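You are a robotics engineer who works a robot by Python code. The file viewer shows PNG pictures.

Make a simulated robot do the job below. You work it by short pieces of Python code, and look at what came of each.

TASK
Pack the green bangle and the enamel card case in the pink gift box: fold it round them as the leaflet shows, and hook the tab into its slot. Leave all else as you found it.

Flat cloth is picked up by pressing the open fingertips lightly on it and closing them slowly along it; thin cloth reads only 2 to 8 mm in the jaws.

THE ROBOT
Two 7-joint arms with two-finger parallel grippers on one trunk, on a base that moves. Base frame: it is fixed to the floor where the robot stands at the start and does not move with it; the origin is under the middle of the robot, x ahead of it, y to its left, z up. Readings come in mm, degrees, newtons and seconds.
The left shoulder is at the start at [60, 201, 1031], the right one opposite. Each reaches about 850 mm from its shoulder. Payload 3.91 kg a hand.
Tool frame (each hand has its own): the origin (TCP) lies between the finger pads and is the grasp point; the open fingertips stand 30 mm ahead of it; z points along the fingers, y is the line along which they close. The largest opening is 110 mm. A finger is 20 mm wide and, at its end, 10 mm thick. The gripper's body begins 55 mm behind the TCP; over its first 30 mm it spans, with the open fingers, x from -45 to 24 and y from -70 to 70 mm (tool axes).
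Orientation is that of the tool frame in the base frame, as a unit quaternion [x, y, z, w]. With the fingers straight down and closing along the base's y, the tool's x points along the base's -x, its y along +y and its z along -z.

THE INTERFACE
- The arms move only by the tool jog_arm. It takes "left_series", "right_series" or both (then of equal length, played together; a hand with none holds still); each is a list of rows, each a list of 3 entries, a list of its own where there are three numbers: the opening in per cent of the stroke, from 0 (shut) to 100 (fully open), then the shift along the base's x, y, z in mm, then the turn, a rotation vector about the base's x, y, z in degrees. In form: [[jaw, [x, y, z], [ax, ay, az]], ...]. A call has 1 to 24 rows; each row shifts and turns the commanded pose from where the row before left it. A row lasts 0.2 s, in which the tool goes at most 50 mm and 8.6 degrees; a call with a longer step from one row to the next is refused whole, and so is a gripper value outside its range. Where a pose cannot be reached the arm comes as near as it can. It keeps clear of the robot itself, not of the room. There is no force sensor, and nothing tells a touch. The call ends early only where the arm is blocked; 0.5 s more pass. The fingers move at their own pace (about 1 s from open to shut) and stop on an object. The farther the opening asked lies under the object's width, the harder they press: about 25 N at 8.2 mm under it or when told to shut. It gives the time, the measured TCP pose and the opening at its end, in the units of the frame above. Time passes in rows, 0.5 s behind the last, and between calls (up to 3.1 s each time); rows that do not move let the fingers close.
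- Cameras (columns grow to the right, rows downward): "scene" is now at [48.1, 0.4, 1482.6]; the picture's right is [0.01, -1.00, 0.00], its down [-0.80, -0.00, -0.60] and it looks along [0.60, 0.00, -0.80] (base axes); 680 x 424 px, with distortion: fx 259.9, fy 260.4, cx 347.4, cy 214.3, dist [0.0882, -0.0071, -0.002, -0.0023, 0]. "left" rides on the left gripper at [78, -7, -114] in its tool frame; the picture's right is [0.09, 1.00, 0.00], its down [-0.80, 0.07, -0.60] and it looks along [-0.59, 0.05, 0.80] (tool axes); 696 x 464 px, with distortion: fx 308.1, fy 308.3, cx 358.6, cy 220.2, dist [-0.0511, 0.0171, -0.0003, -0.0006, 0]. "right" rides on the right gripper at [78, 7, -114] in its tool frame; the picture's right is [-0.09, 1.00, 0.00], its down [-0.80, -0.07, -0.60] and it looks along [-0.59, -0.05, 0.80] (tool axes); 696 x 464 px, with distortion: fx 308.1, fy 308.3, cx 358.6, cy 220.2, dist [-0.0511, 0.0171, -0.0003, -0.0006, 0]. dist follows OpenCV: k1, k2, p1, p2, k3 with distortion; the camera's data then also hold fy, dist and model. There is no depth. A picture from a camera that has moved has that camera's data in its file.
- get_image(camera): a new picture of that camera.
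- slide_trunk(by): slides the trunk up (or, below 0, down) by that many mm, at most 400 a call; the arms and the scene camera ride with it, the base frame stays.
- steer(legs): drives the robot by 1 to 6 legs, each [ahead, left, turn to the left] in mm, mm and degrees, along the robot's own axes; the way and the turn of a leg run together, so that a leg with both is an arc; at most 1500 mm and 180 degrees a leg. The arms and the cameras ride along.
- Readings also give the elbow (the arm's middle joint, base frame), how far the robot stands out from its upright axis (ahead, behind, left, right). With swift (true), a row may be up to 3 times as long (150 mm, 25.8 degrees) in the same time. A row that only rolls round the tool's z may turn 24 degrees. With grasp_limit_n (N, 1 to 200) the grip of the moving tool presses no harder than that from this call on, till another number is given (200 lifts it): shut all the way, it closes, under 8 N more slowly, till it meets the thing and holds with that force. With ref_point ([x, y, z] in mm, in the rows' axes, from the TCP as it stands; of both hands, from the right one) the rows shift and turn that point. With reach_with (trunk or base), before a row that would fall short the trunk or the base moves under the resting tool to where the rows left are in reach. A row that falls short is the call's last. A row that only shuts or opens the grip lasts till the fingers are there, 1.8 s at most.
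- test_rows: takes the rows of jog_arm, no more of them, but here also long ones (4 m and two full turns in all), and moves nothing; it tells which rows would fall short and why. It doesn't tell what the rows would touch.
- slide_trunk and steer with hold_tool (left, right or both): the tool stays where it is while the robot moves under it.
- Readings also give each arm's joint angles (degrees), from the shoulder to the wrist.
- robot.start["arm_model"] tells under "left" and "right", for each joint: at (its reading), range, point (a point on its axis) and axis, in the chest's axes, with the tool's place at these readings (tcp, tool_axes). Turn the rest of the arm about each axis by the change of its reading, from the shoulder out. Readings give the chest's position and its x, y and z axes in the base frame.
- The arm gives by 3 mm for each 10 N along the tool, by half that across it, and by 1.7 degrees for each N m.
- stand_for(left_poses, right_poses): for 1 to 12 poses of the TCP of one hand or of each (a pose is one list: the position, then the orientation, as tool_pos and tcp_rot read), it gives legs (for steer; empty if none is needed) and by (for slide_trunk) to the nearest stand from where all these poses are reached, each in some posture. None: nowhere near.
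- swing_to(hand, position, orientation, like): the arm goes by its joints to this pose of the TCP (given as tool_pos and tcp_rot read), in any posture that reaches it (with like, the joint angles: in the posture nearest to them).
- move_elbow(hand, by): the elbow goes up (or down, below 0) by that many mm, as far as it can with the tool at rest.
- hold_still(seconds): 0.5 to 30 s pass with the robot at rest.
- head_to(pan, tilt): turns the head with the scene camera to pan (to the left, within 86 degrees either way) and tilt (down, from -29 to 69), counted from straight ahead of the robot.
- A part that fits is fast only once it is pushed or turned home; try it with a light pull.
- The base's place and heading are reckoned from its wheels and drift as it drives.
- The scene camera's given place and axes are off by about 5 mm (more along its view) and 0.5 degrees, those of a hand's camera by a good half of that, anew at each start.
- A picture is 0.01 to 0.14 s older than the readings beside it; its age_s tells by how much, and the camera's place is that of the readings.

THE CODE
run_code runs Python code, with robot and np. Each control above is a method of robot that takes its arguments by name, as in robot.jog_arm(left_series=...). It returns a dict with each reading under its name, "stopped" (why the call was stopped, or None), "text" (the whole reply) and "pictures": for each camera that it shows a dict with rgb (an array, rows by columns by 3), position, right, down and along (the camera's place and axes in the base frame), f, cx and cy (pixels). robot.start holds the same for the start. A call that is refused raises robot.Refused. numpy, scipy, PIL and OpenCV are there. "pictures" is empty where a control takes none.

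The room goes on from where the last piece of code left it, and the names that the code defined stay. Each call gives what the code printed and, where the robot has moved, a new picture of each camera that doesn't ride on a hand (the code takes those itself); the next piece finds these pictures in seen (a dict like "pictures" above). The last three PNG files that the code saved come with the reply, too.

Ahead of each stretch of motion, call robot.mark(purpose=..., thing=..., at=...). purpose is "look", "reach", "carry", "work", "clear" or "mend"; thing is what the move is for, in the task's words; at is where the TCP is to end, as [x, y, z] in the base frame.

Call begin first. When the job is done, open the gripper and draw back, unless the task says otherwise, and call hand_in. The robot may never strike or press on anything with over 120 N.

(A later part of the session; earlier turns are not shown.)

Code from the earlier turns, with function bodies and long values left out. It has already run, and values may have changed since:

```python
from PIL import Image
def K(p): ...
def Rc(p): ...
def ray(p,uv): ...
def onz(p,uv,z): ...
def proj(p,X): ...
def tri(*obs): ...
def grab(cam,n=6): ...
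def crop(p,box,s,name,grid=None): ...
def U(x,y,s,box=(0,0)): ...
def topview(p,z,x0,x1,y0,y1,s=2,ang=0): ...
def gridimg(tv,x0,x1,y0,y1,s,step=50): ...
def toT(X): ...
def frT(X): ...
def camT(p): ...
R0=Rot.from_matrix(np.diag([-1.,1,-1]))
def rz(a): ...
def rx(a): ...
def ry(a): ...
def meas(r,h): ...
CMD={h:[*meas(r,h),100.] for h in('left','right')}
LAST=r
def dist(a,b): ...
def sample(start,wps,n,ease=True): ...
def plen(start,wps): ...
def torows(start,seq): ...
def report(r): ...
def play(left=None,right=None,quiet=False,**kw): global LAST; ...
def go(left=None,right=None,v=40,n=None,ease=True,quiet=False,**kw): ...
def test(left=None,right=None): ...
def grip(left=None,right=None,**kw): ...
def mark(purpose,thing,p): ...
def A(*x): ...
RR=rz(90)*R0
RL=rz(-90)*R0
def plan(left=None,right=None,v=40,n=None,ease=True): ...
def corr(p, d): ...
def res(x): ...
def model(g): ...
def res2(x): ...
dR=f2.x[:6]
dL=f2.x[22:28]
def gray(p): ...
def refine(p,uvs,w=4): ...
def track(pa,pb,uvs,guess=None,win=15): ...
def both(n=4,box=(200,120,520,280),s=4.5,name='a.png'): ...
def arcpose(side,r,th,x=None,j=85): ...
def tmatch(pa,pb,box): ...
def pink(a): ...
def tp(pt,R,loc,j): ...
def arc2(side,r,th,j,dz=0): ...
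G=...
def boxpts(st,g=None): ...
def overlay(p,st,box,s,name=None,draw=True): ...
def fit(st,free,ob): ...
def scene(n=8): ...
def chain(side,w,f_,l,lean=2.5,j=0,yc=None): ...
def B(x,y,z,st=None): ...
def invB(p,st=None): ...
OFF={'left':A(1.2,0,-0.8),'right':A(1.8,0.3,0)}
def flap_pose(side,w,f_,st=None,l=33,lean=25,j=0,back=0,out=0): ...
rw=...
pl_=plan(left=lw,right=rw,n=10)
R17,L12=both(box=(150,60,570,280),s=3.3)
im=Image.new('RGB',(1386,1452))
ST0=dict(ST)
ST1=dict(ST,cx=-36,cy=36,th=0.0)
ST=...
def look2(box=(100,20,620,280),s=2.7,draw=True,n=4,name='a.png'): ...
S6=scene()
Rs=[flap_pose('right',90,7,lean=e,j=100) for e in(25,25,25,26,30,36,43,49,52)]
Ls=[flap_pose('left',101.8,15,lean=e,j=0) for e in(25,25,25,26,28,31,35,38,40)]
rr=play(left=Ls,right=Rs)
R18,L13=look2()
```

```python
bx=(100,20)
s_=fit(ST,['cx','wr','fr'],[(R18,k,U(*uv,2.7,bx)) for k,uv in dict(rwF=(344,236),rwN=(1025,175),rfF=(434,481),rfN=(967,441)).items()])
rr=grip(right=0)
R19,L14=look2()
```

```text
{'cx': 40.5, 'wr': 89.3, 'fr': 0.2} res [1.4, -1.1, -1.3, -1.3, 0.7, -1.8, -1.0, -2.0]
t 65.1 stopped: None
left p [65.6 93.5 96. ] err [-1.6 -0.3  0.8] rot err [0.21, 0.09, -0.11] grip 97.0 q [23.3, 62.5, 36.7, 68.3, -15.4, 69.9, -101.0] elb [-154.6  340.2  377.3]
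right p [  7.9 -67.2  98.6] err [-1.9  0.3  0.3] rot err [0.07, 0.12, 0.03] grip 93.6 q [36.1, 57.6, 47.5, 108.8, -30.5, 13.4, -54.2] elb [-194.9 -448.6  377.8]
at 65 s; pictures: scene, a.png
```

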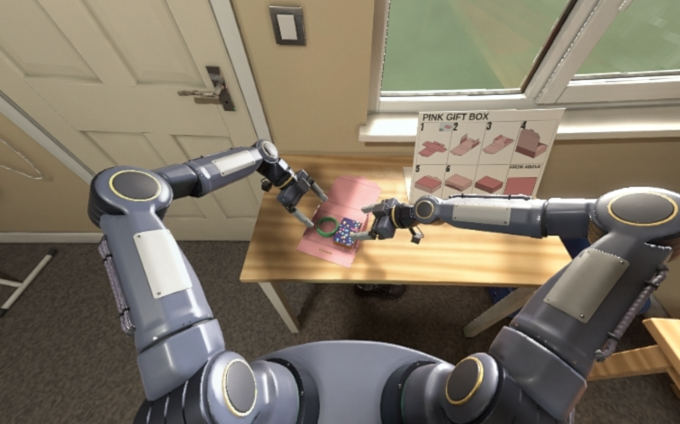

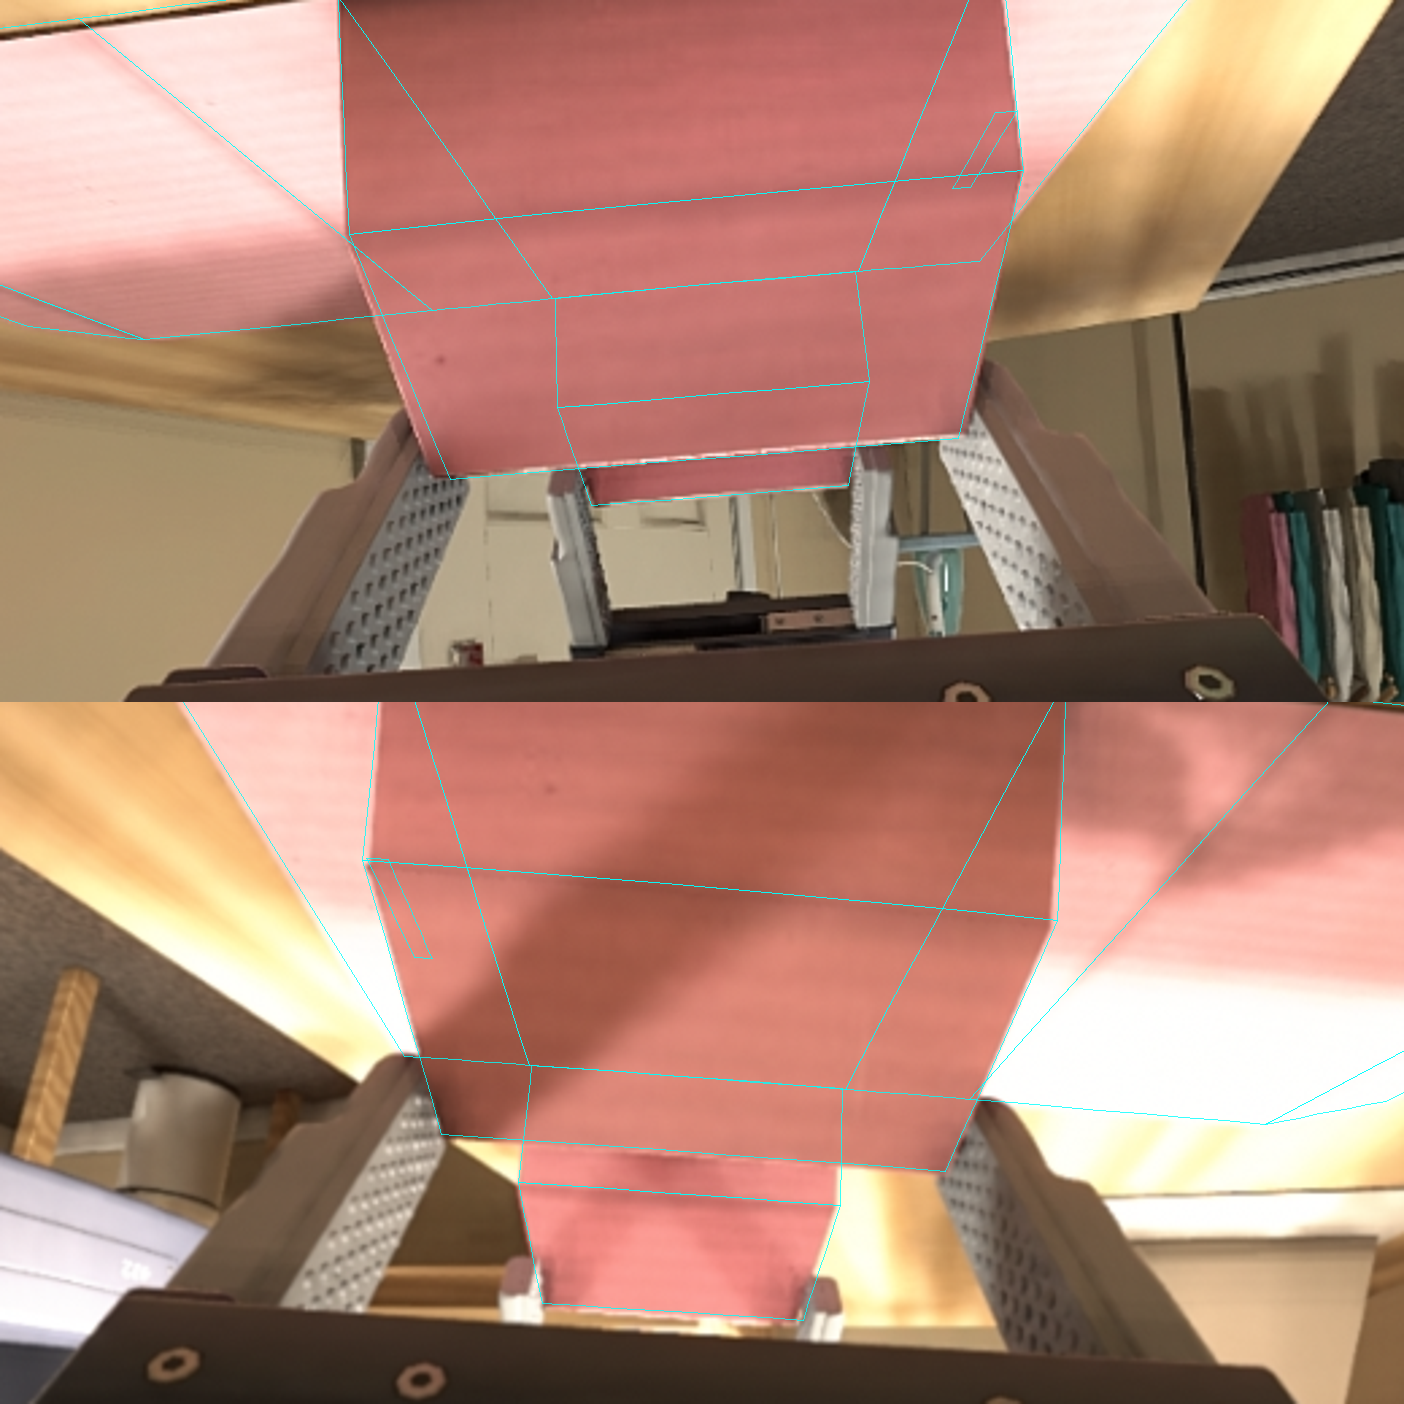

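```python
sR=fit(ST,['cx','wr','fr'],[(R19,k,U(*uv,2.7,bx)) for k,uv in dict(rwF=(345,236),rwN=(1025,172),rfF=(432,477),rfN=(966,436)).items()])
def crossing(h,st):
    n=h[0]; p,R=meas(LAST,h); P=boxpts(st); w=(P[n+'wN']+P[n+'wF'])/2; t=(P[n+'fN']+P[n+'fF'])/2; u=(t-w)/45
    c=p+R.apply([10,0,0]); z=R.apply([0,0,1]); s=np.linalg.lstsq(np.c_[u,-z],c-w,rcond=None)[0]; return s
print(crossing('right',sR),crossing('left',ST))
LK={'left':(33.5,23),'right':(39,15.5)}
def flap_pose(side,w,f_,st=None,lean=25,j=0,back=0,out=0):
    st=st or ST; s=1 if side=='left' else -1; l,tz=LK[side]
    y=G['b']+G['H']*np.cos(np.radians(w))+l*np.cos(np.radians(w+f_)); z=G['H']*np.sin(np.radians(w))+l*np.sin(np.radians(w+f_))
    R=rz(st['th'])*rx(-s*lean)*(RL if s>0 else RR)
    return tp(B(0,s*(y+out),z,st)+OFF[side],R,(10,0,tz+back),j)
print(flap_pose('right',sR['wr'],sR['fr'],lean=52)[0],CMD['right'][0],flap_pose('left',101.8,15,lean=40)[0],CMD['left'][0])
```

```text
{'cx': 41.8, 'wr': 89.4, 'fr': -1.1} res [0.3, -0.7, -1.3, -0.7, 0.5, 0.2, 0.3, -0.6]
[37.8 15.4] [33.3 22.6]
[  9.9 -67.3  99.9] [  9.8 -67.5  98.3] [67.2 93.7 95.7] [67.3 93.9 95.2]
at 65 s; pictures: none, as the robot has not moved
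```

```python
LK={'left':(33.2,22.8),'right':(37.6,15.4)}
ST0=dict(ST); ST1=dict(ST,cx=-36,cy=36,th=0.0)
ts=np.cumsum([.2,.6,1,1,1,1,1,1,.7,.3]); ts/=ts[-1]; Ls=[];Rs=[]
for i,t in enumerate(ts):
    st=dict(ST0,cx=ST0['cx']+t*(ST1['cx']-ST0['cx']),cy=ST0['cy']+(1-(1-t)**2)*(ST1['cy']-ST0['cy']),th=ST0['th']*(1-t))
    u=min(1,(i+1)/4)
    Ls.append(flap_pose('left',101.8+2*u,15+10*u,st,lean=40-2*t)); Rs.append(flap_pose('right',89.4+11*u,17*u,st,lean=52-9*t))
t_=test(left=Ls,right=Rs)
if 'every row' in t_['text']:
    mark('carry','pink gift box',Rs[-1][0])
    play(left=Ls,right=Rs); ST=dict(ST1,wl=103.8,fl=25,wr=100.4,fr=17)
    R20,L15=look2(); S6=scene(); overlay(S6,ST,(265,180,405,305),9,'b.png')
```

```text
every row is in reach
t 67.4 stopped: None
left p [-36.5 101.   92.1] err [-1.7  0.2  0.8] rot err [-0.03, 0.02, 0.36] grip 97.6 q [34.5, 45.1, 35.9, 105.7, -10.9, 38.0, -88.4] elb [-233.3  380.7  443.7]
right p [-35.1 -30.   96.8] err [-0.9  1.7  2.6] rot err [0.27, -0.01, 0.21] grip 93.3 q [27.8, 58.1, 47.6, 105.8, -32.6, 29.7, -59.0] elb [-168.9 -416.2  390.4]
at 67 s; pictures: scene, a.png, b.png
```

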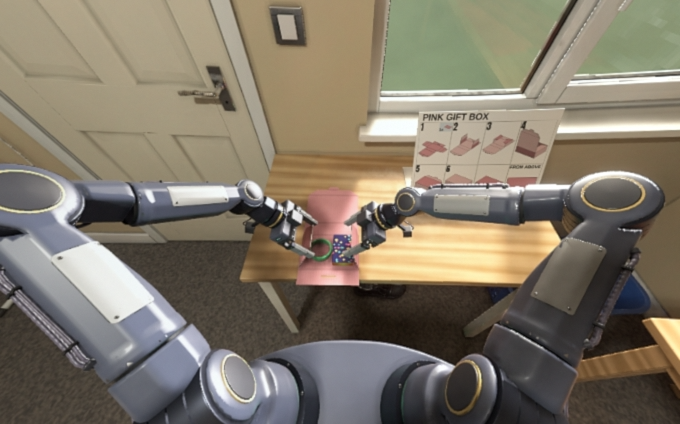

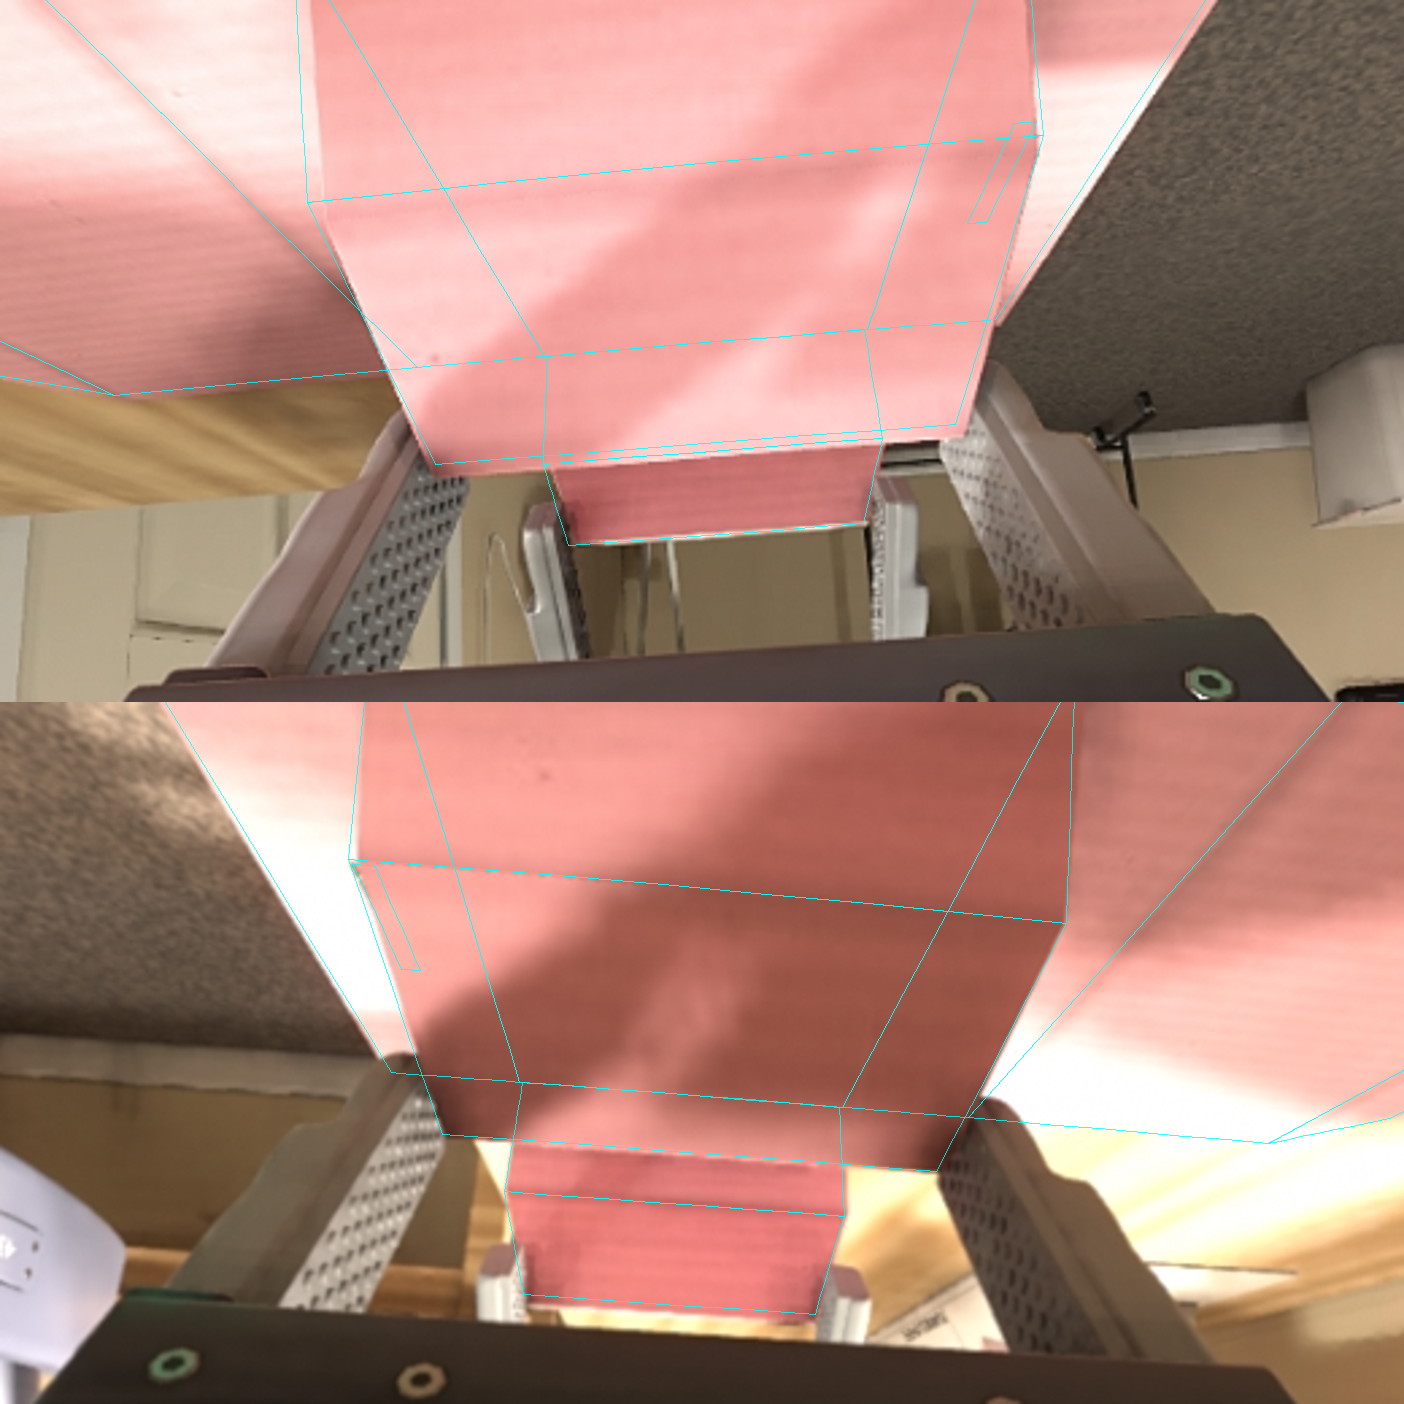

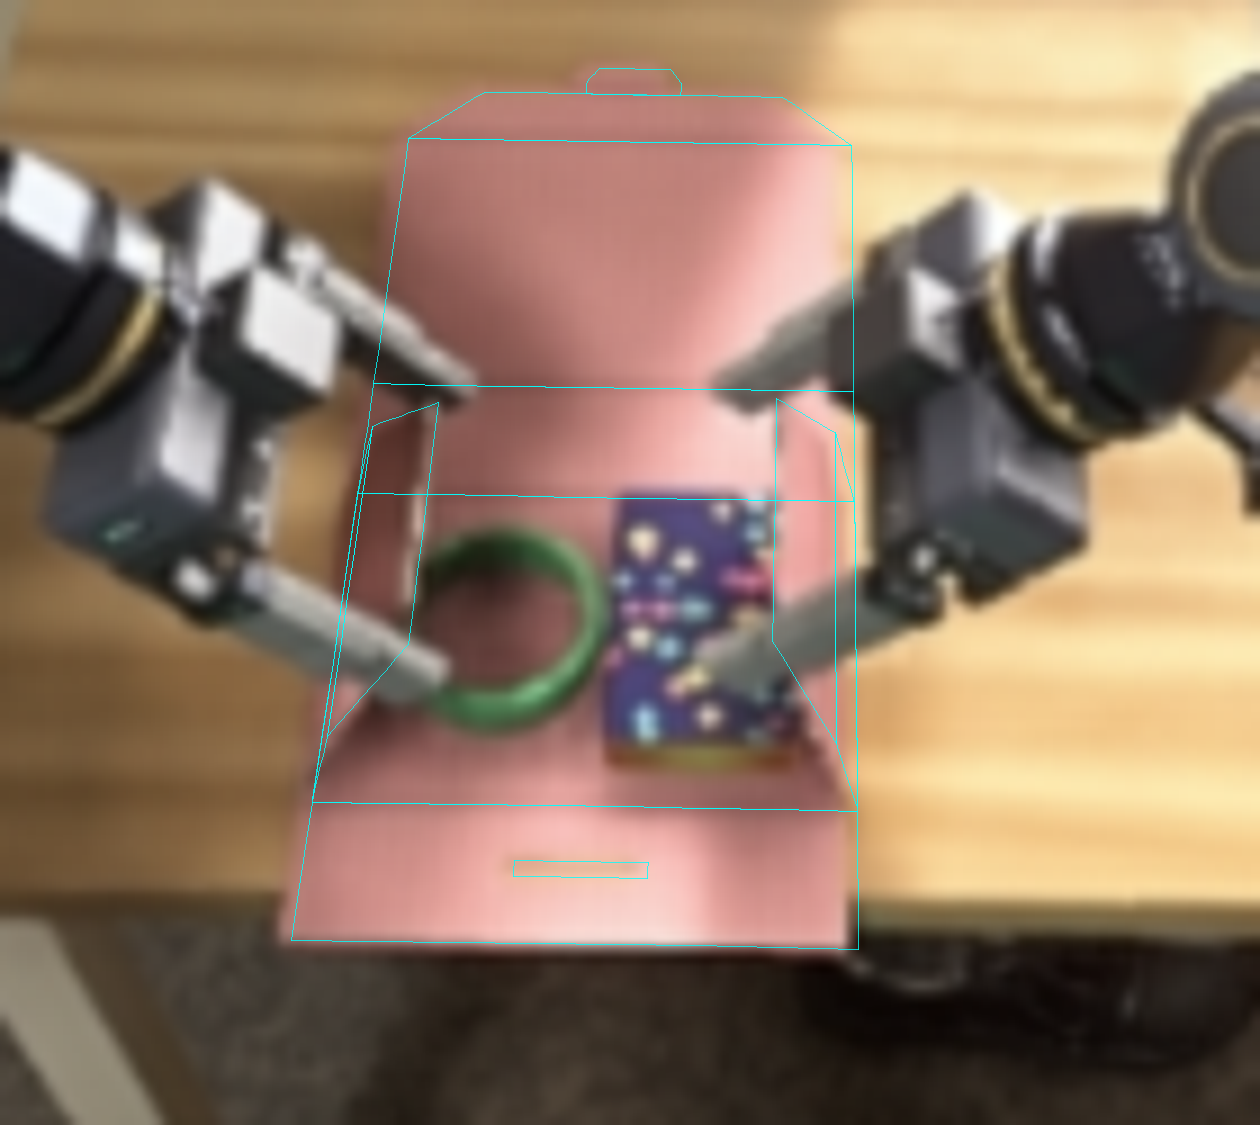

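```python
crop(R20,(0,0,696,300),2.2,'a.png'); crop(L15,(0,0,696,300),2.2,'b.png')
sS=fit(ST,['cx','cy','th'],[(S6,k,U(*uv,9,(265,180))) for k,uv in dict(fwL=(276,945),fwR=(848,955),lidL=(392,136),lidR=(836,142),s1L=(505,858),s2R=(640,877)).items()])
```

```text
{'cx': -36.3, 'cy': 40.3, 'th': 0.4} res [0.5, -0.2, -0.0, -0.8, 0.2, 0.4, 0.1, 0.3, -0.2, 0.4, -0.4, 0.2]
at 67 s; pictures: a.png, b.png
```

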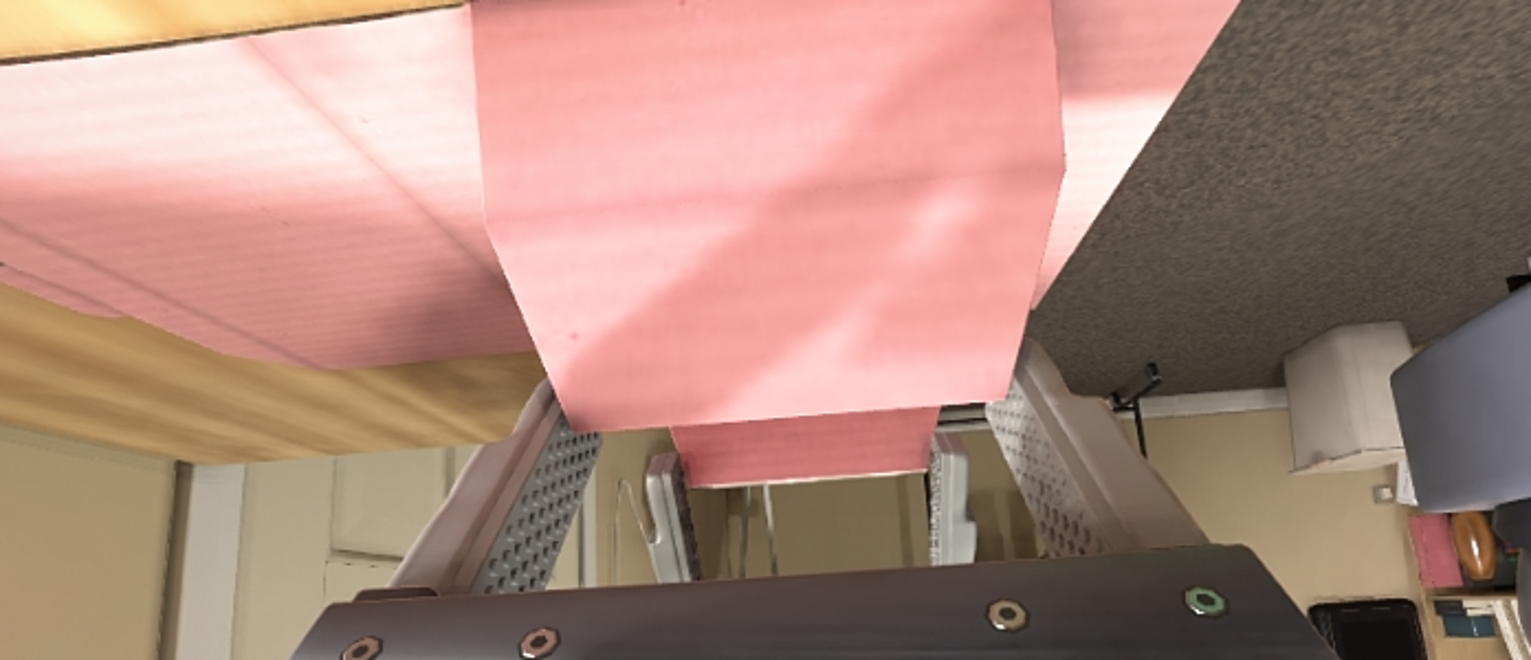

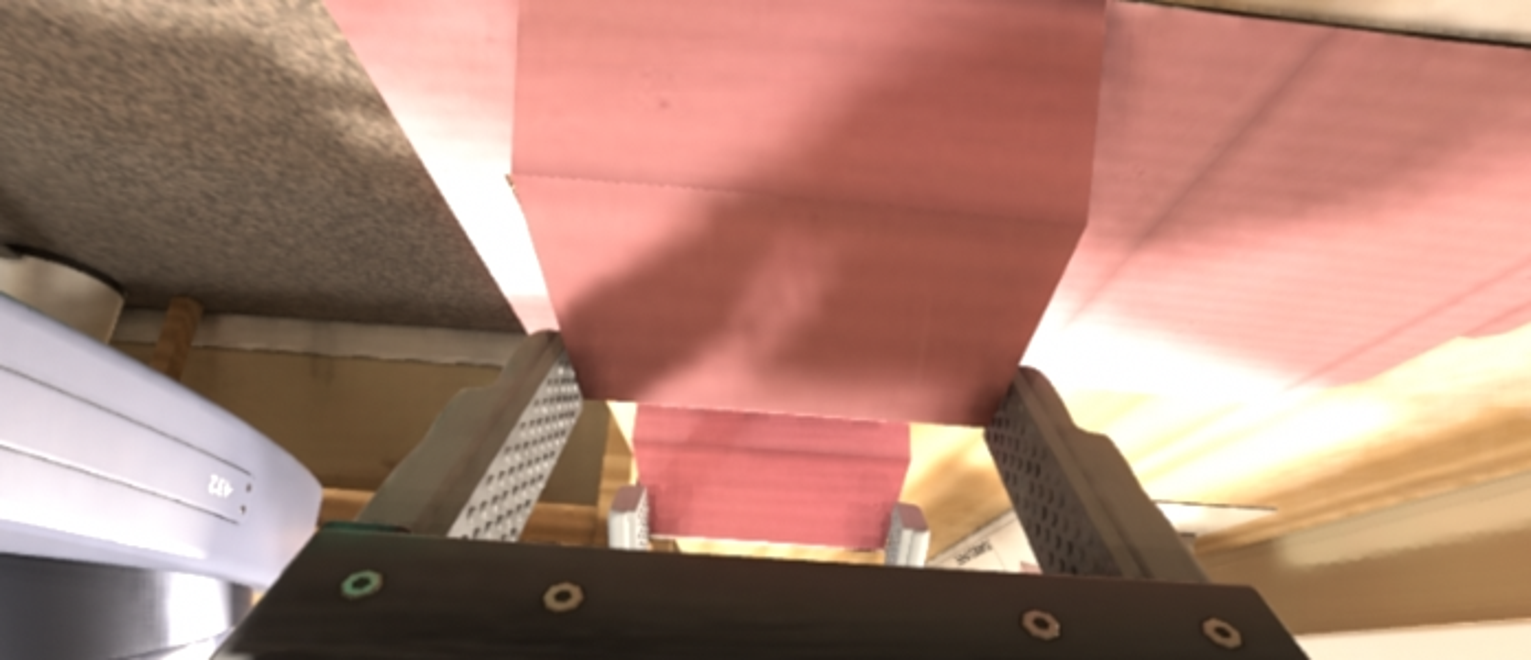

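```python
oR=[(R20,k,U(*uv,2.2)) for k,uv in dict(rbF=(470,4),rwF=(485,222),rwN=(1067,163),rfF=(570,433),rfN=(1008,399),bwR=(243,39),fwL=(1034,308),lfF=(688,487),lfN=(925,468),lidL=(330,369)).items()]
oL=[(L15,k,U(*uv,2.2)) for k,uv in dict(lwN=(511,176),lwF=(1086,226),lfN=(583,399),lfF=(990,427),bwL=(1337,28),rwN=(632,445),rwF=(911,462),rfN=(647,535),rfF=(886,549)).items()]
a_=fit(sS,['cx','cy','th','wr','fr'],oR); b_=fit(sS,['cx','cy','th','wl','fl'],oL)
ST=fit(sS,['cx','cy','th','wr','fr','wl','fl'],oR+oL)
print(crossing('right',a_),crossing('left',b_))
```

```text
{'cx': -37.1, 'cy': 39.9, 'th': 0.8, 'wr': 100.5, 'fr': 5.6} res [-0.3, -0.0, -1.2, 0.1, -1.0, 0.6, -0.2, -0.1, -0.3, -0.7, 2.2, -2.2, 0.2, -0.7, 1.1, 1.3, 1.0, 1.9, -0.7, 0.8]
{'cx': -35.0, 'cy': 38.7, 'th': 0.1, 'wl': 110.2, 'fl': 13.1} res [1.0, -0.7, 0.5, -0.2, 0.0, -0.1, -0.5, 0.8, -2.2, -0.5, 0.3, -1.7, 0.4, -0.4, 0.8, -4.2, 1.2, -3.5]
{'cx': -36.0, 'cy': 40.3, 'th': 0.2, 'wr': 99.4, 'fr': 9.1, 'wl': 113.1, 'fl': 10.2} res [-0.7, -0.3, -2.9, -0.8, -1.6, 1.2, -0.3, -0.4, -2.2, -0.3, 0.6, -3.4, -2.3, 0.2, -1.8, 0.9, -0.5, 1.5, -3.8, 0.3, -0.6, -1.5, -2.5, -1.3, -1.6, -1.4, -3.0, -0.6, -1.4, -4.2, -0.9, -1.9, -0.4, -0.6, 0.2, 0.5, -1.3, 1.0]
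[41.7  9.9] [33.  22.5]
at 67 s; pictures: none, as the robot has not moved
```

```python
ST.update(cx=-36.2,cy=39.8,th=0.3); LK={'left':(33.0,22.6),'right':(39.3,14)}
OFF={'left':A(1.4,0,-0.8),'right':A(1.3,-0.5,-1.2)}
print(flap_pose('right',100,9,lean=43)[0],CMD['right'][0],flap_pose('left',111,12,lean=38)[0],CMD['left'][0])
ra=[(101,20),(100,33),(96,46),(90,60),(83,74),(75,89),(67,103),(60,115),(56.5,121),(56,122),(60,118),(70,107),(81,95),(88,89)]
la=[(109,22),(104,35),(98,47),(90,60)]+ra[4:]
lr=[42,39,36,33,30,27,25,23,22,22,22,22,22,22]; ll=[38,36,34,32]+lr[4:]
Ls=[flap_pose('left',*a,lean=e) for a,e in zip(la,ll)]; Rs=[flap_pose('right',*a,lean=e) for a,e in zip(ra,lr)]
t_=test(left=Ls,right=Rs)
if 'every row' in t_['text']:
    mark('work','pink gift box, side flaps',Rs[-1][0])
    play(left=Ls[:10],right=Rs[:10]); ST.update(wl=56,wr=56,fl=122,fr=122)
    R21,L16=look2(box=(100,0,620,270)); S7=scene(); overlay(S7,ST,(265,180,405,305),9,'b.png')
```

```text
[-34.5 -32.6  95.8] [-34.2 -31.7  94.2] [-35.1 101.7  91.2] [-34.8 100.8  91.3]
every row is in reach
t 69.8 stopped: None
left p [-36.7 122.   64.2] err [-1.5 -0.7  3.6] rot err [-0.09, 0.11, 0.09] grip 97.0 q [20.6, 42.4, 21.7, 106.6, -22.0, 35.2, -76.1] elb [-214.5  336.4  476.3]
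right p [-37.3 -34.5  53.1] err [-2.7 -0.4  0.7] rot err [-0.23, -0.15, -0.08] grip 93.2 q [6.0, 54.1, 27.8, 103.2, -40.9, 32.0, -42.6] elb [-150.  -323.1  443.4]
at 70 s; pictures: scene, a.png, b.png
```

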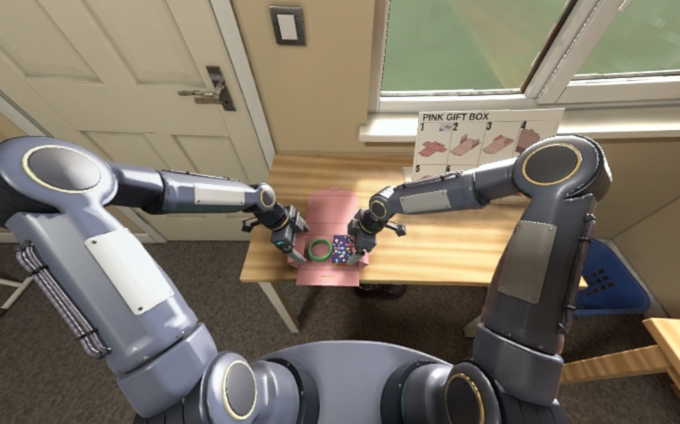

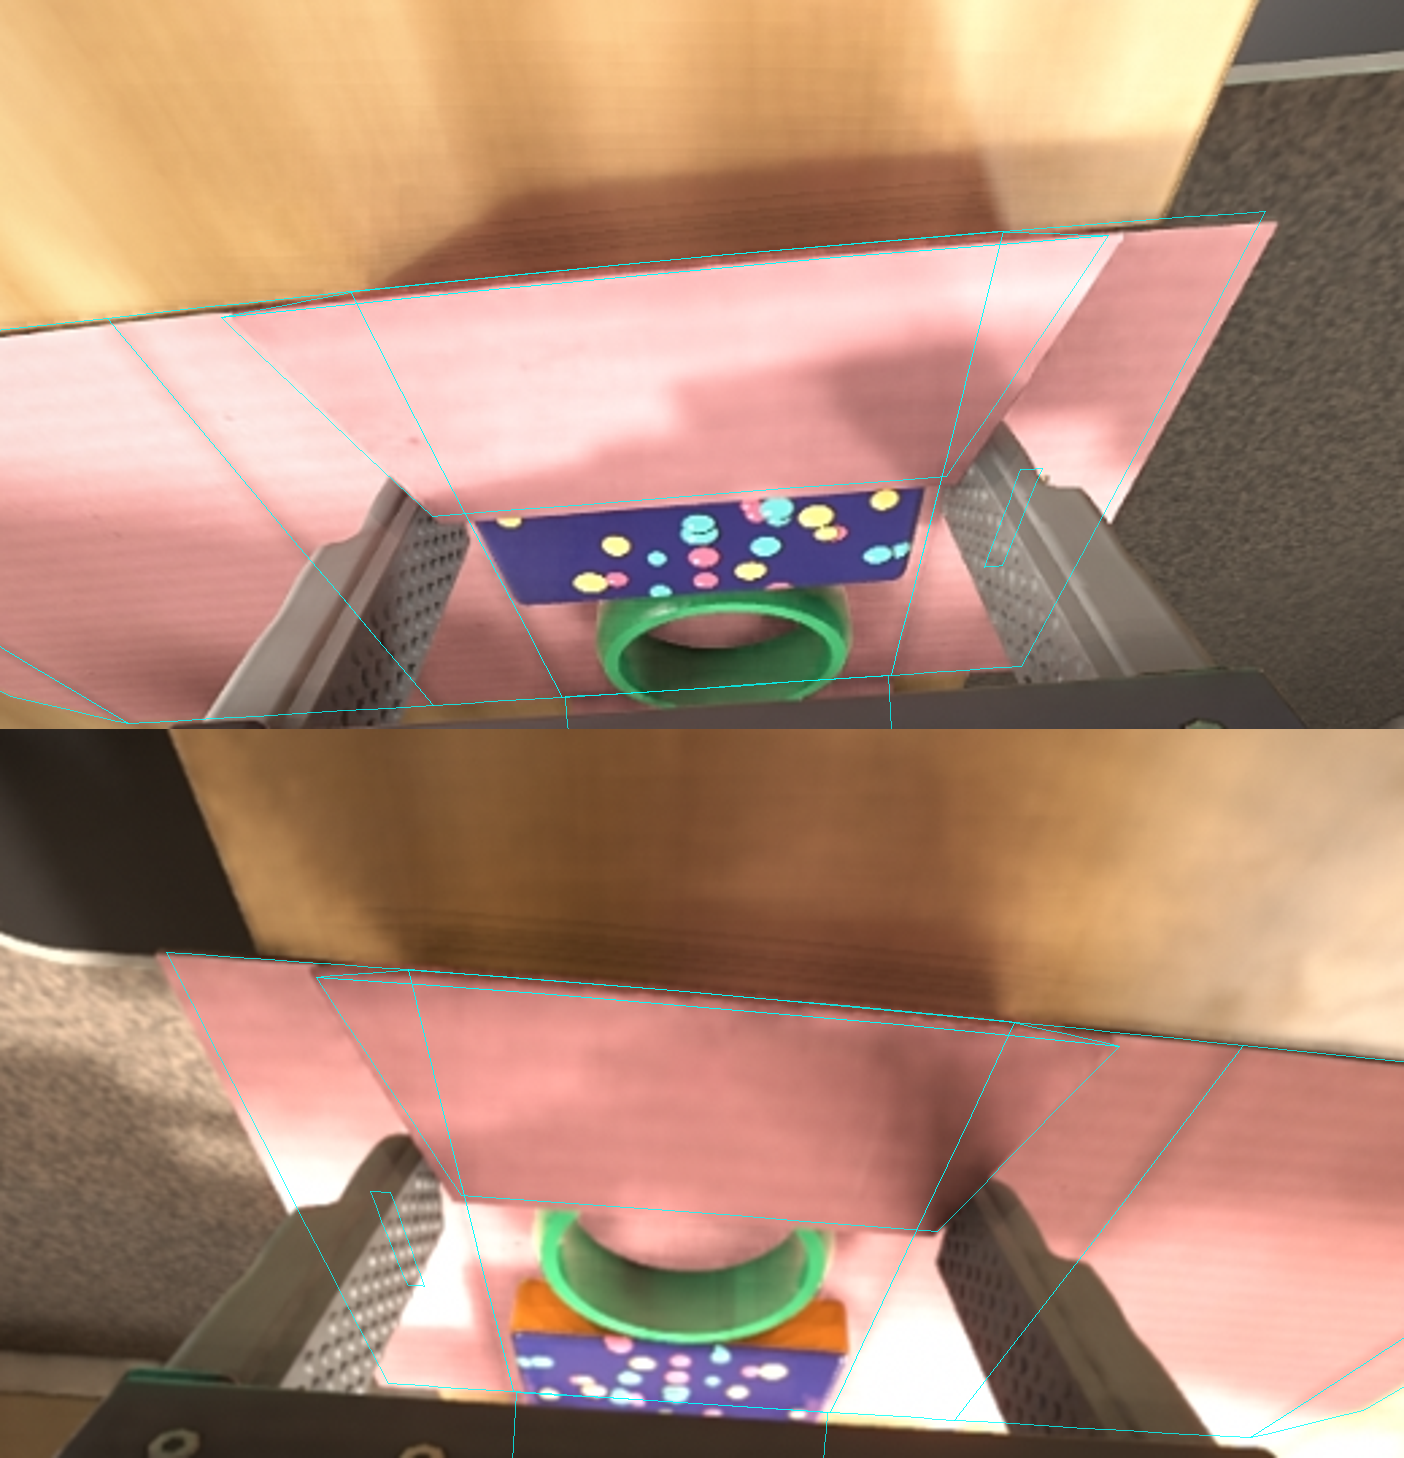

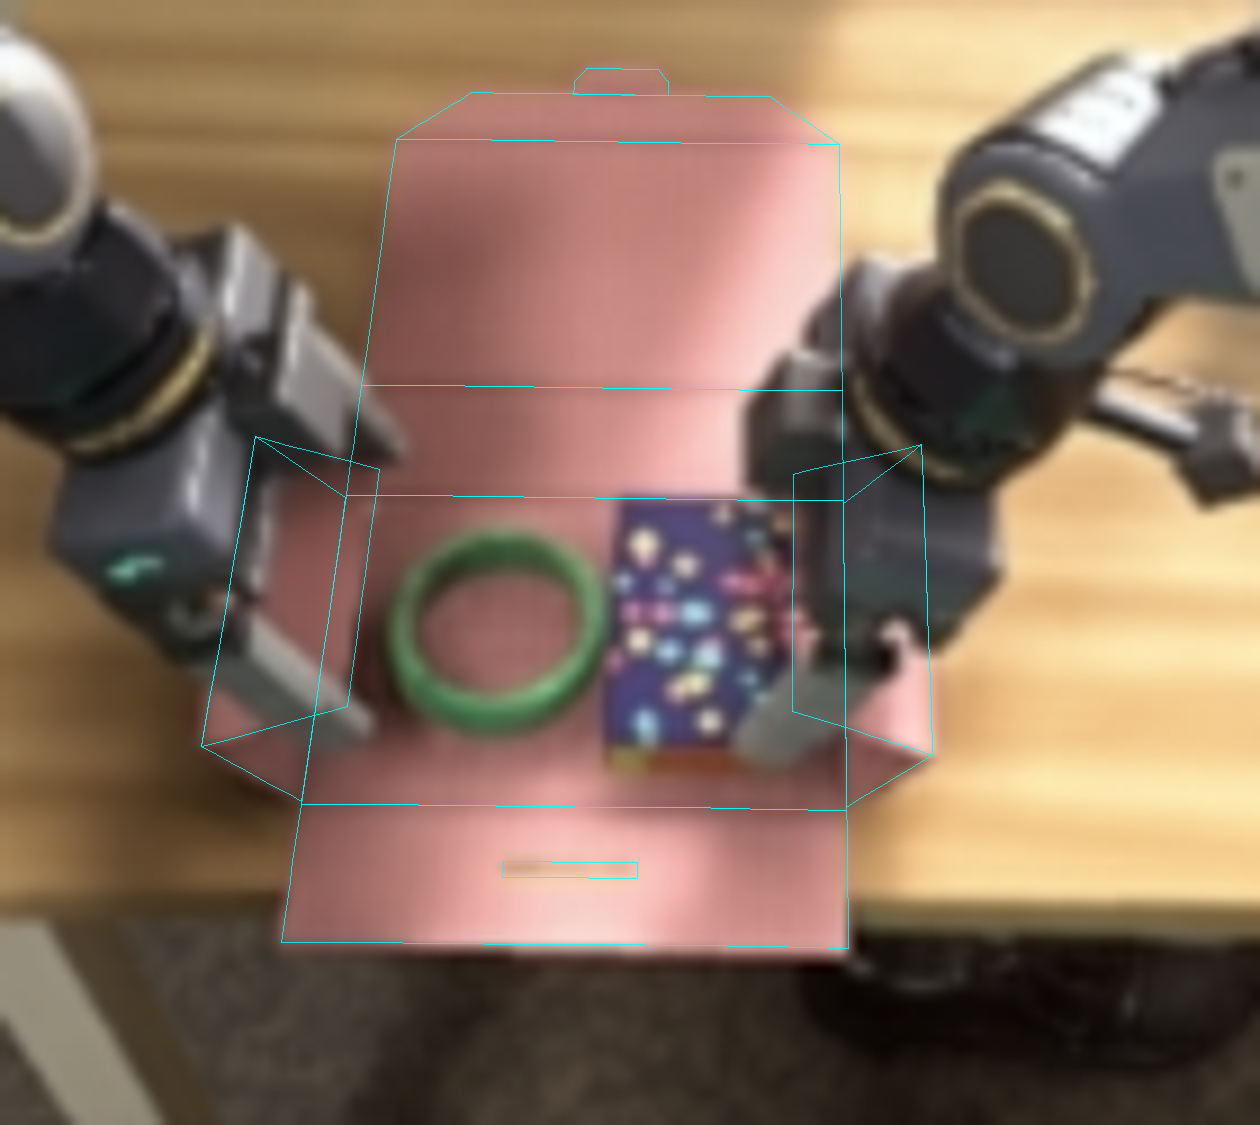

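```python
play(left=Ls[10:],right=Rs[10:],quiet=True)
mark('clear','pink gift box, side flaps',Rs[-1][0])
grip(left=100,right=100); ST.update(wl=89,wr=89,fl=87,fr=88,cx=-37.3)
R22,L17=look2(box=(100,0,620,270)); S8=scene(); overlay(S8,ST,(265,180,405,305),9,'b.png')
```

```text
t 71.8 stopped: None
left p [-36.2  99.   71.5] err [-1.1  0.7  2.4] rot err [-0.1, 0.09, -0.0] grip 110.1 q [16.6, 42.4, 21.5, 106.7, -21.8, 34.9, -72.4] elb [-207.   319.8  478.2]
right p [-36.   -9.9  60.2] err [-1.4 -0.2 -0.9] rot err [-0.15, -0.11, 0.25] grip 109.8 q [2.3, 54.9, 27.9, 101.5, -40.3, 33.0, -40.4] elb [-147.1 -303.6  446.4]
at 72 s; pictures: scene, a.png, b.png
```

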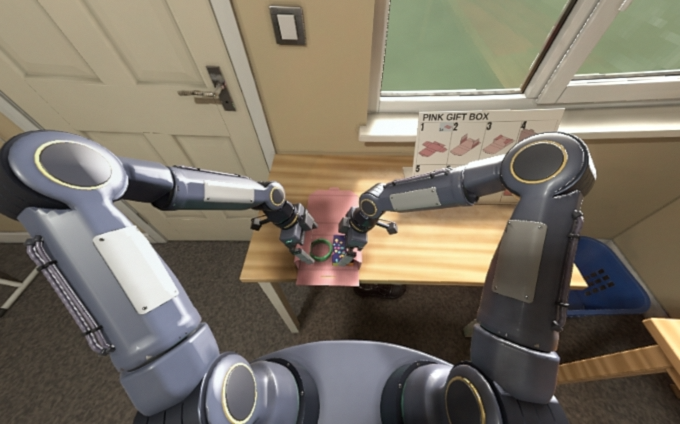

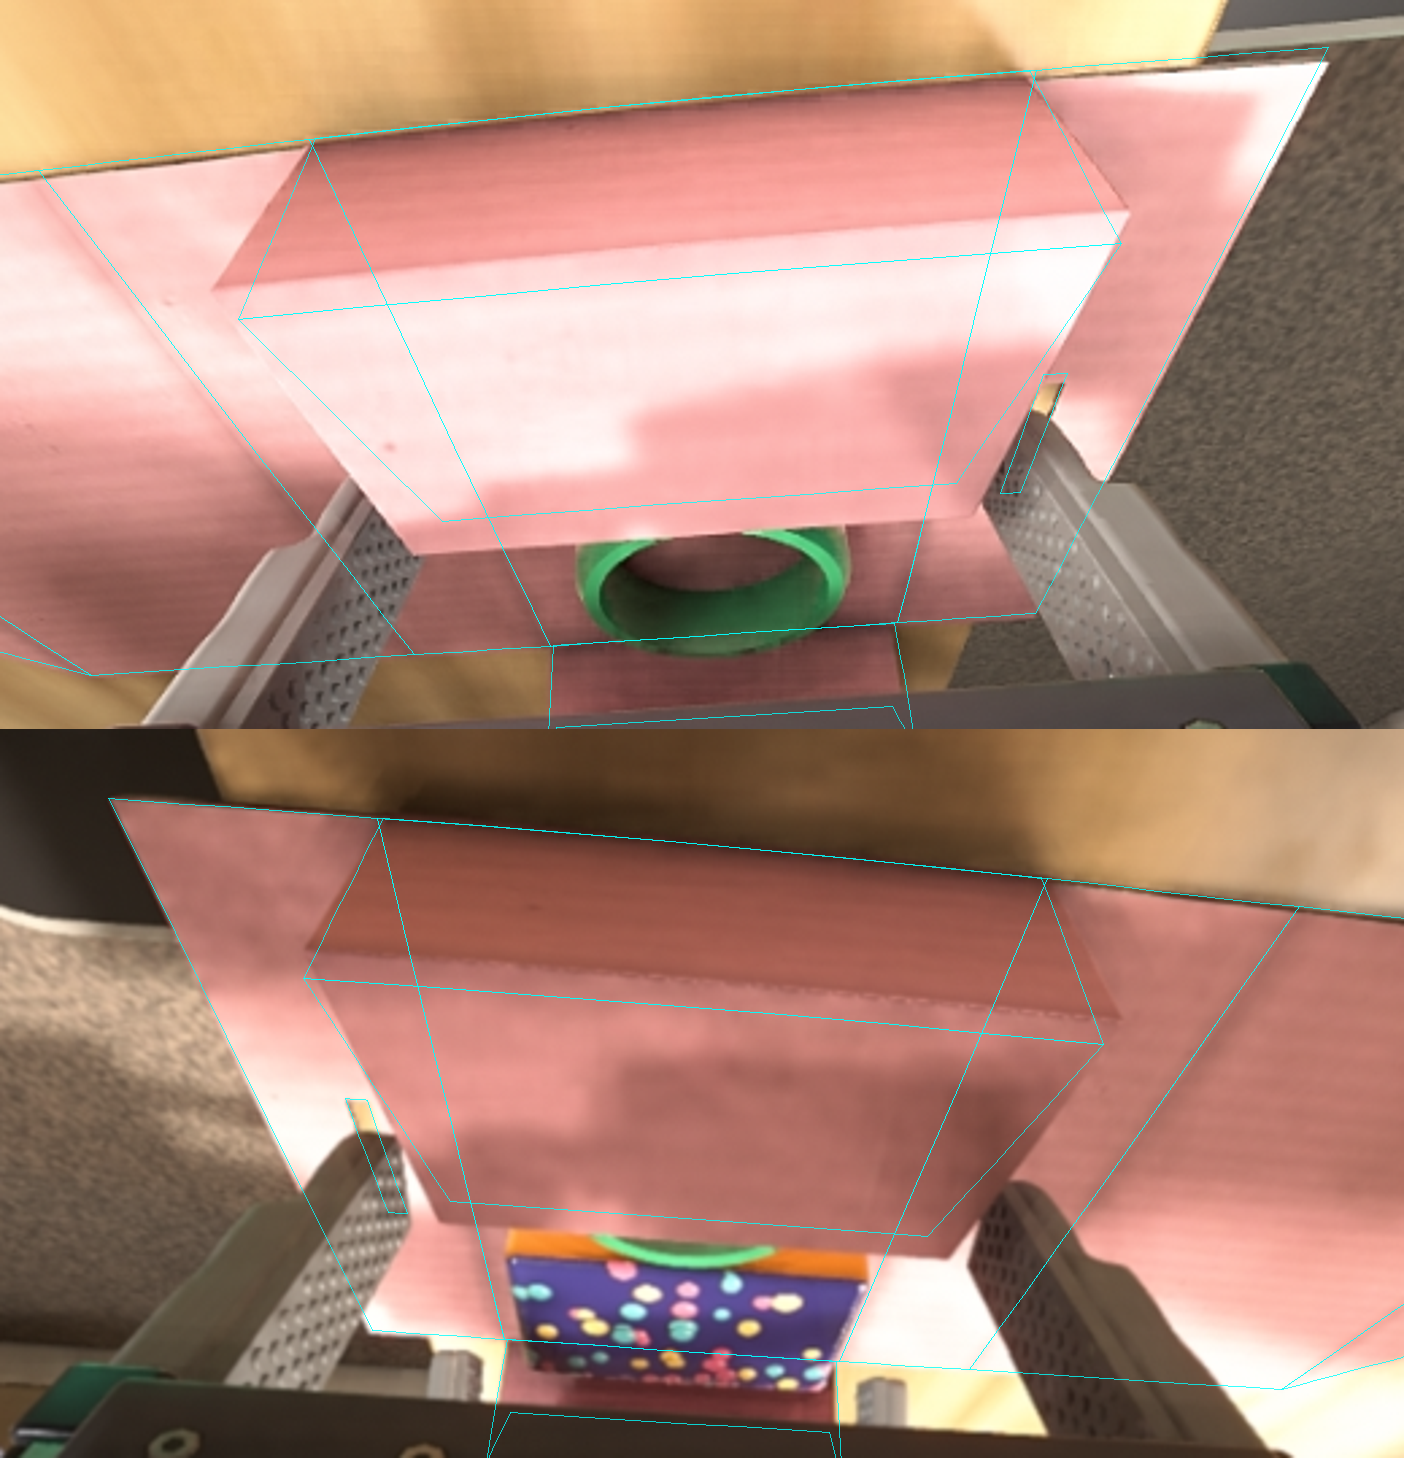

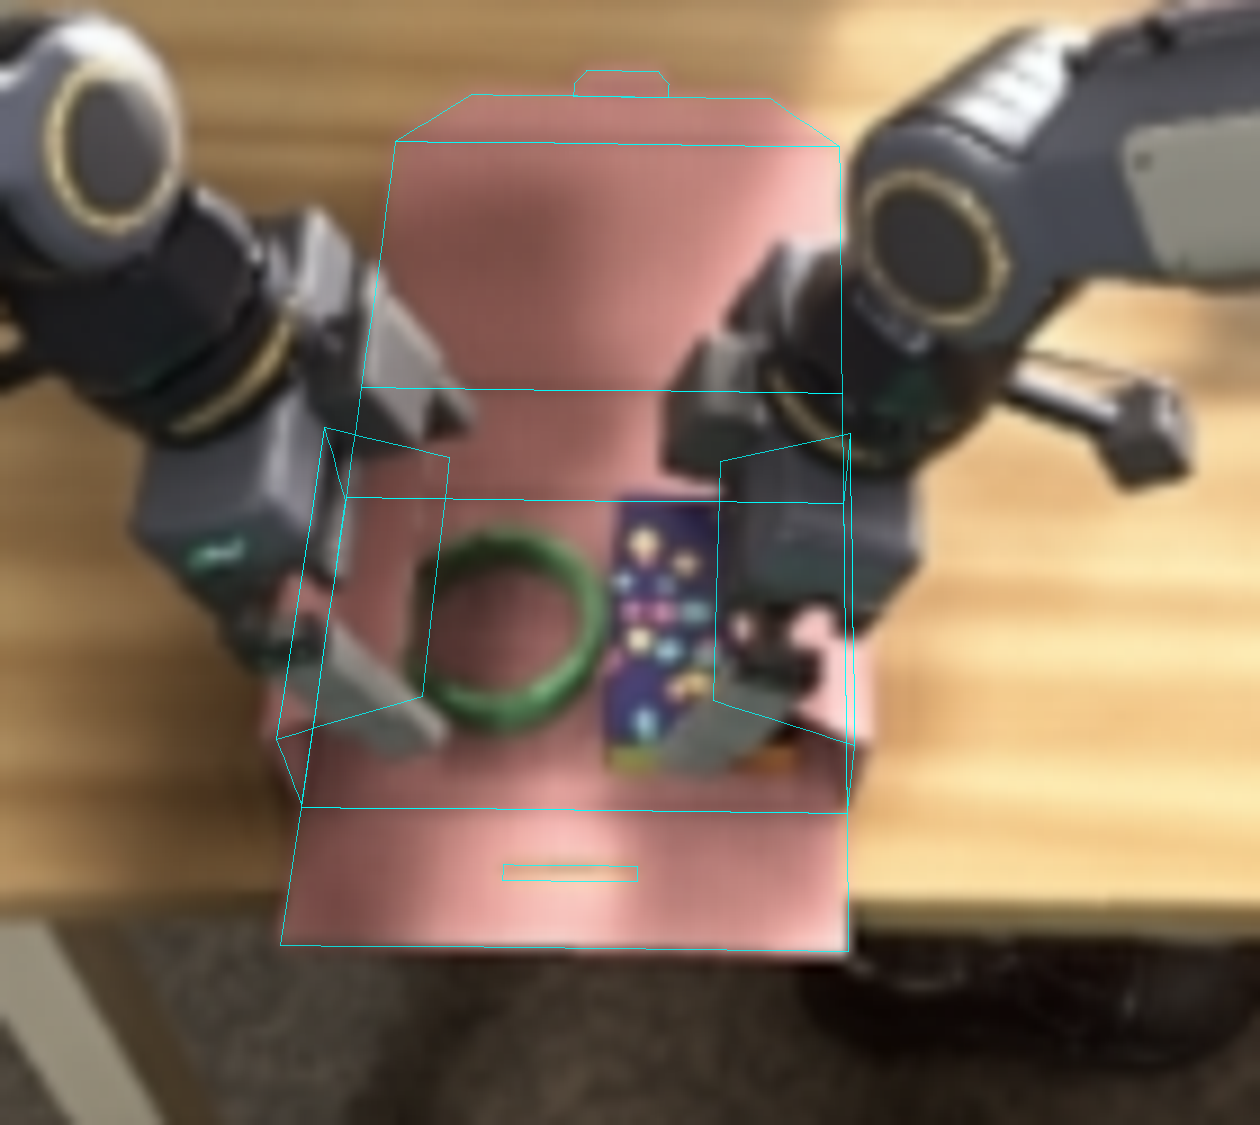

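```python
bx=(100,0)
oR=[(R22,k,U(*uv,2.7,bx)) for k,uv in dict(rbF=(308,147),rbN=(1030,77),rwF=(212,290),rwN=(1131,211),rfF=(413,555),rfN=(976,516),fwR=(1329,65),lidL=(92,678)).items()]
oL=[(L17,k,U(u,v-729,2.7,bx)) for k,(u,v) in dict(fwL=(108,799),lbN=(382,822),lbF=(1045,882),lwN=(303,948),lwF=(1121,1018),lfN=(441,1223),lfF=(948,1258),bwL=(1297,910)).items()]
a_=fit(ST,['cx','cy','th','wr','fr'],oR); b_=fit(ST,['cx','cy','th','wl','fl'],oL)
```

```text
{'cx': -36.6, 'cy': 40.9, 'th': 0.1, 'wr': 81.7, 'fr': 78.3} res [2.8, -1.0, -1.9, 0.8, 1.7, -0.8, -0.6, -0.3, 0.5, 0.1, 0.5, -0.1, -3.0, -2.8, -0.9, -0.7]
{'cx': -36.9, 'cy': 39.4, 'th': 0.2, 'wl': 83.1, 'fl': 79.8} res [1.8, 0.2, 2.0, -0.7, -0.4, -0.2, -1.7, 0.4, -0.1, 0.8, -1.9, -0.8, -0.3, 0.0, 1.2, 0.1]
at 72 s; pictures: none, as the robot has not moved
```

```python
ST.update(cx=-36.8,cy=40.1,th=0.15,wl=83,fl=80,wr=82,fr=78.5)
c_=lambda d:np.cos(np.radians(d)); s_=lambda d:np.sin(np.radians(d))
def RA(p=40,l=50,st=None): return rz((st or ST)['th'])*ry(-p)*rx(l)*RR
def probe(x,y,z,p=40,l=50,j=0): return tp(B(x,y,z)+OFF['right'],RA(p,l),(10,-9,30),j)
def wallpush(wf,rho,y=-83):
    if wf<=48:
        e=A(-G['a']-G['Hf']*c_(wf)-1.4*s_(wf),G['Hf']*s_(wf)-1.4*c_(wf))+(G['Hf']-rho)*A(s_(40),-c_(40))
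    else: e=A(-G['a']-rho*c_(wf)-1.4*s_(wf),rho*s_(wf)-1.4*c_(wf))
    return probe(e[0],y,e[1])
def RB(lam,yaw=0): return rz(ST['th']+yaw)*ry(-lam)*R0
def tabpt(wb,lid,lip=0,tab=0,d=4):
    x,z,t=G['a'],0,0
    for ln,an in((G['Hb'],wb),(G['L'],lid),(G['lip'],lip),(d,tab)):
        t+=an; x+=ln*c_(t); z+=ln*s_(t)
    return x,z
def tabpose(x,z,lam,j=0,y=0): return tp(B(x,y,z)+OFF['left'],RB(lam),(10,0,30),j)
up=lambda h,d,j:[CMD[h][0]+CMD[h][1].apply([0,0,-d])+A(0,0,d*.3),CMD[h][1],j]
x0=tabpt(0,0)[0]
for lam in(10,15,20):
    print(lam); test(left=[up('left',30,100),[B(110,45,115),RB(5,-45),70],tabpose(x0,35,lam,55),tabpose(x0,-2,lam,55)])
rw=[up('right',36,100),[B(-70,-115,105),RA(20,38),30],probe(-128,-90,35),probe(-122,-83,-12),wallpush(0,36),wallpush(30,36),wallpush(60,34),wallpush(90,30)]
test(right=rw)
print(np.array([invB(x[0]) for x in rw]))
```

```text
10
every row is in reach
15
every row is in reach
20
every row is in reach
right hand would fall short: row 4 (row 4: the arm would meet the robot's body; short by 27.0 mm and 0.0 degrees; another posture of the arm reaches the last pose; with reach_with the robot looks for a place from which the rows are in reach)
[[   2.1  -63.3  108.5]
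 [ -70.  -115.   105. ]
 [-150.9 -107.1   48.7]
 [-144.9 -100.1    1.7]
 [-123.6 -100.1    3.6]
 [-117.9 -100.1   27.4]
 [-101.7 -100.1   42.4]
 [ -84.9 -100.1   43.7]]
at 72 s; pictures: scene
```

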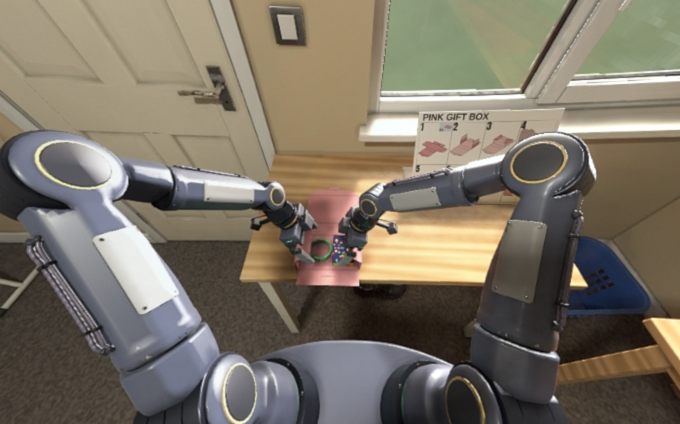

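```python
PP,LL=30,50
def probe(x,y,z,p=None,l=None,j=0): return tp(B(x,y,z)+OFF['right'],RA(PP if p is None else p,LL if l is None else l),(10,-9,30),j)
def wallpush(wf,rho,y=-83,p=None,l=None):
    p=PP if p is None else p
    if wf<=90-p-2: e=A(-G['a']-G['Hf']*c_(wf)-1.4*s_(wf),G['Hf']*s_(wf)-1.4*c_(wf))+(G['Hf']-rho)*A(s_(p),-c_(p))
    else: e=A(-G['a']-rho*c_(wf)-1.4*s_(wf),rho*s_(wf)-1.4*c_(wf))
    return probe(e[0],y,e[1],p,l)
for PP,LL in((35,50),(30,50),(30,40),(25,45),(35,35)):
    rw=[up('right',36,100),[B(-70,-115,105),RA(18,38),30],probe(-118,-90,35),probe(-114,-83,2),probe(-109,-83,-10),wallpush(0,36),wallpush(30,36),wallpush(60,34),wallpush(90,30,p=40,l=50),probe(-85,-115,25,40,50),probe(-75,-84,32,40,50)]
    print(PP,LL); test(right=rw)
```

```text
35 50
every row is in reach
30 50
every row is in reach
30 40
every row is in reach
25 45
every row is in reach
35 35
every row is in reach
at 72 s; pictures: scene
```

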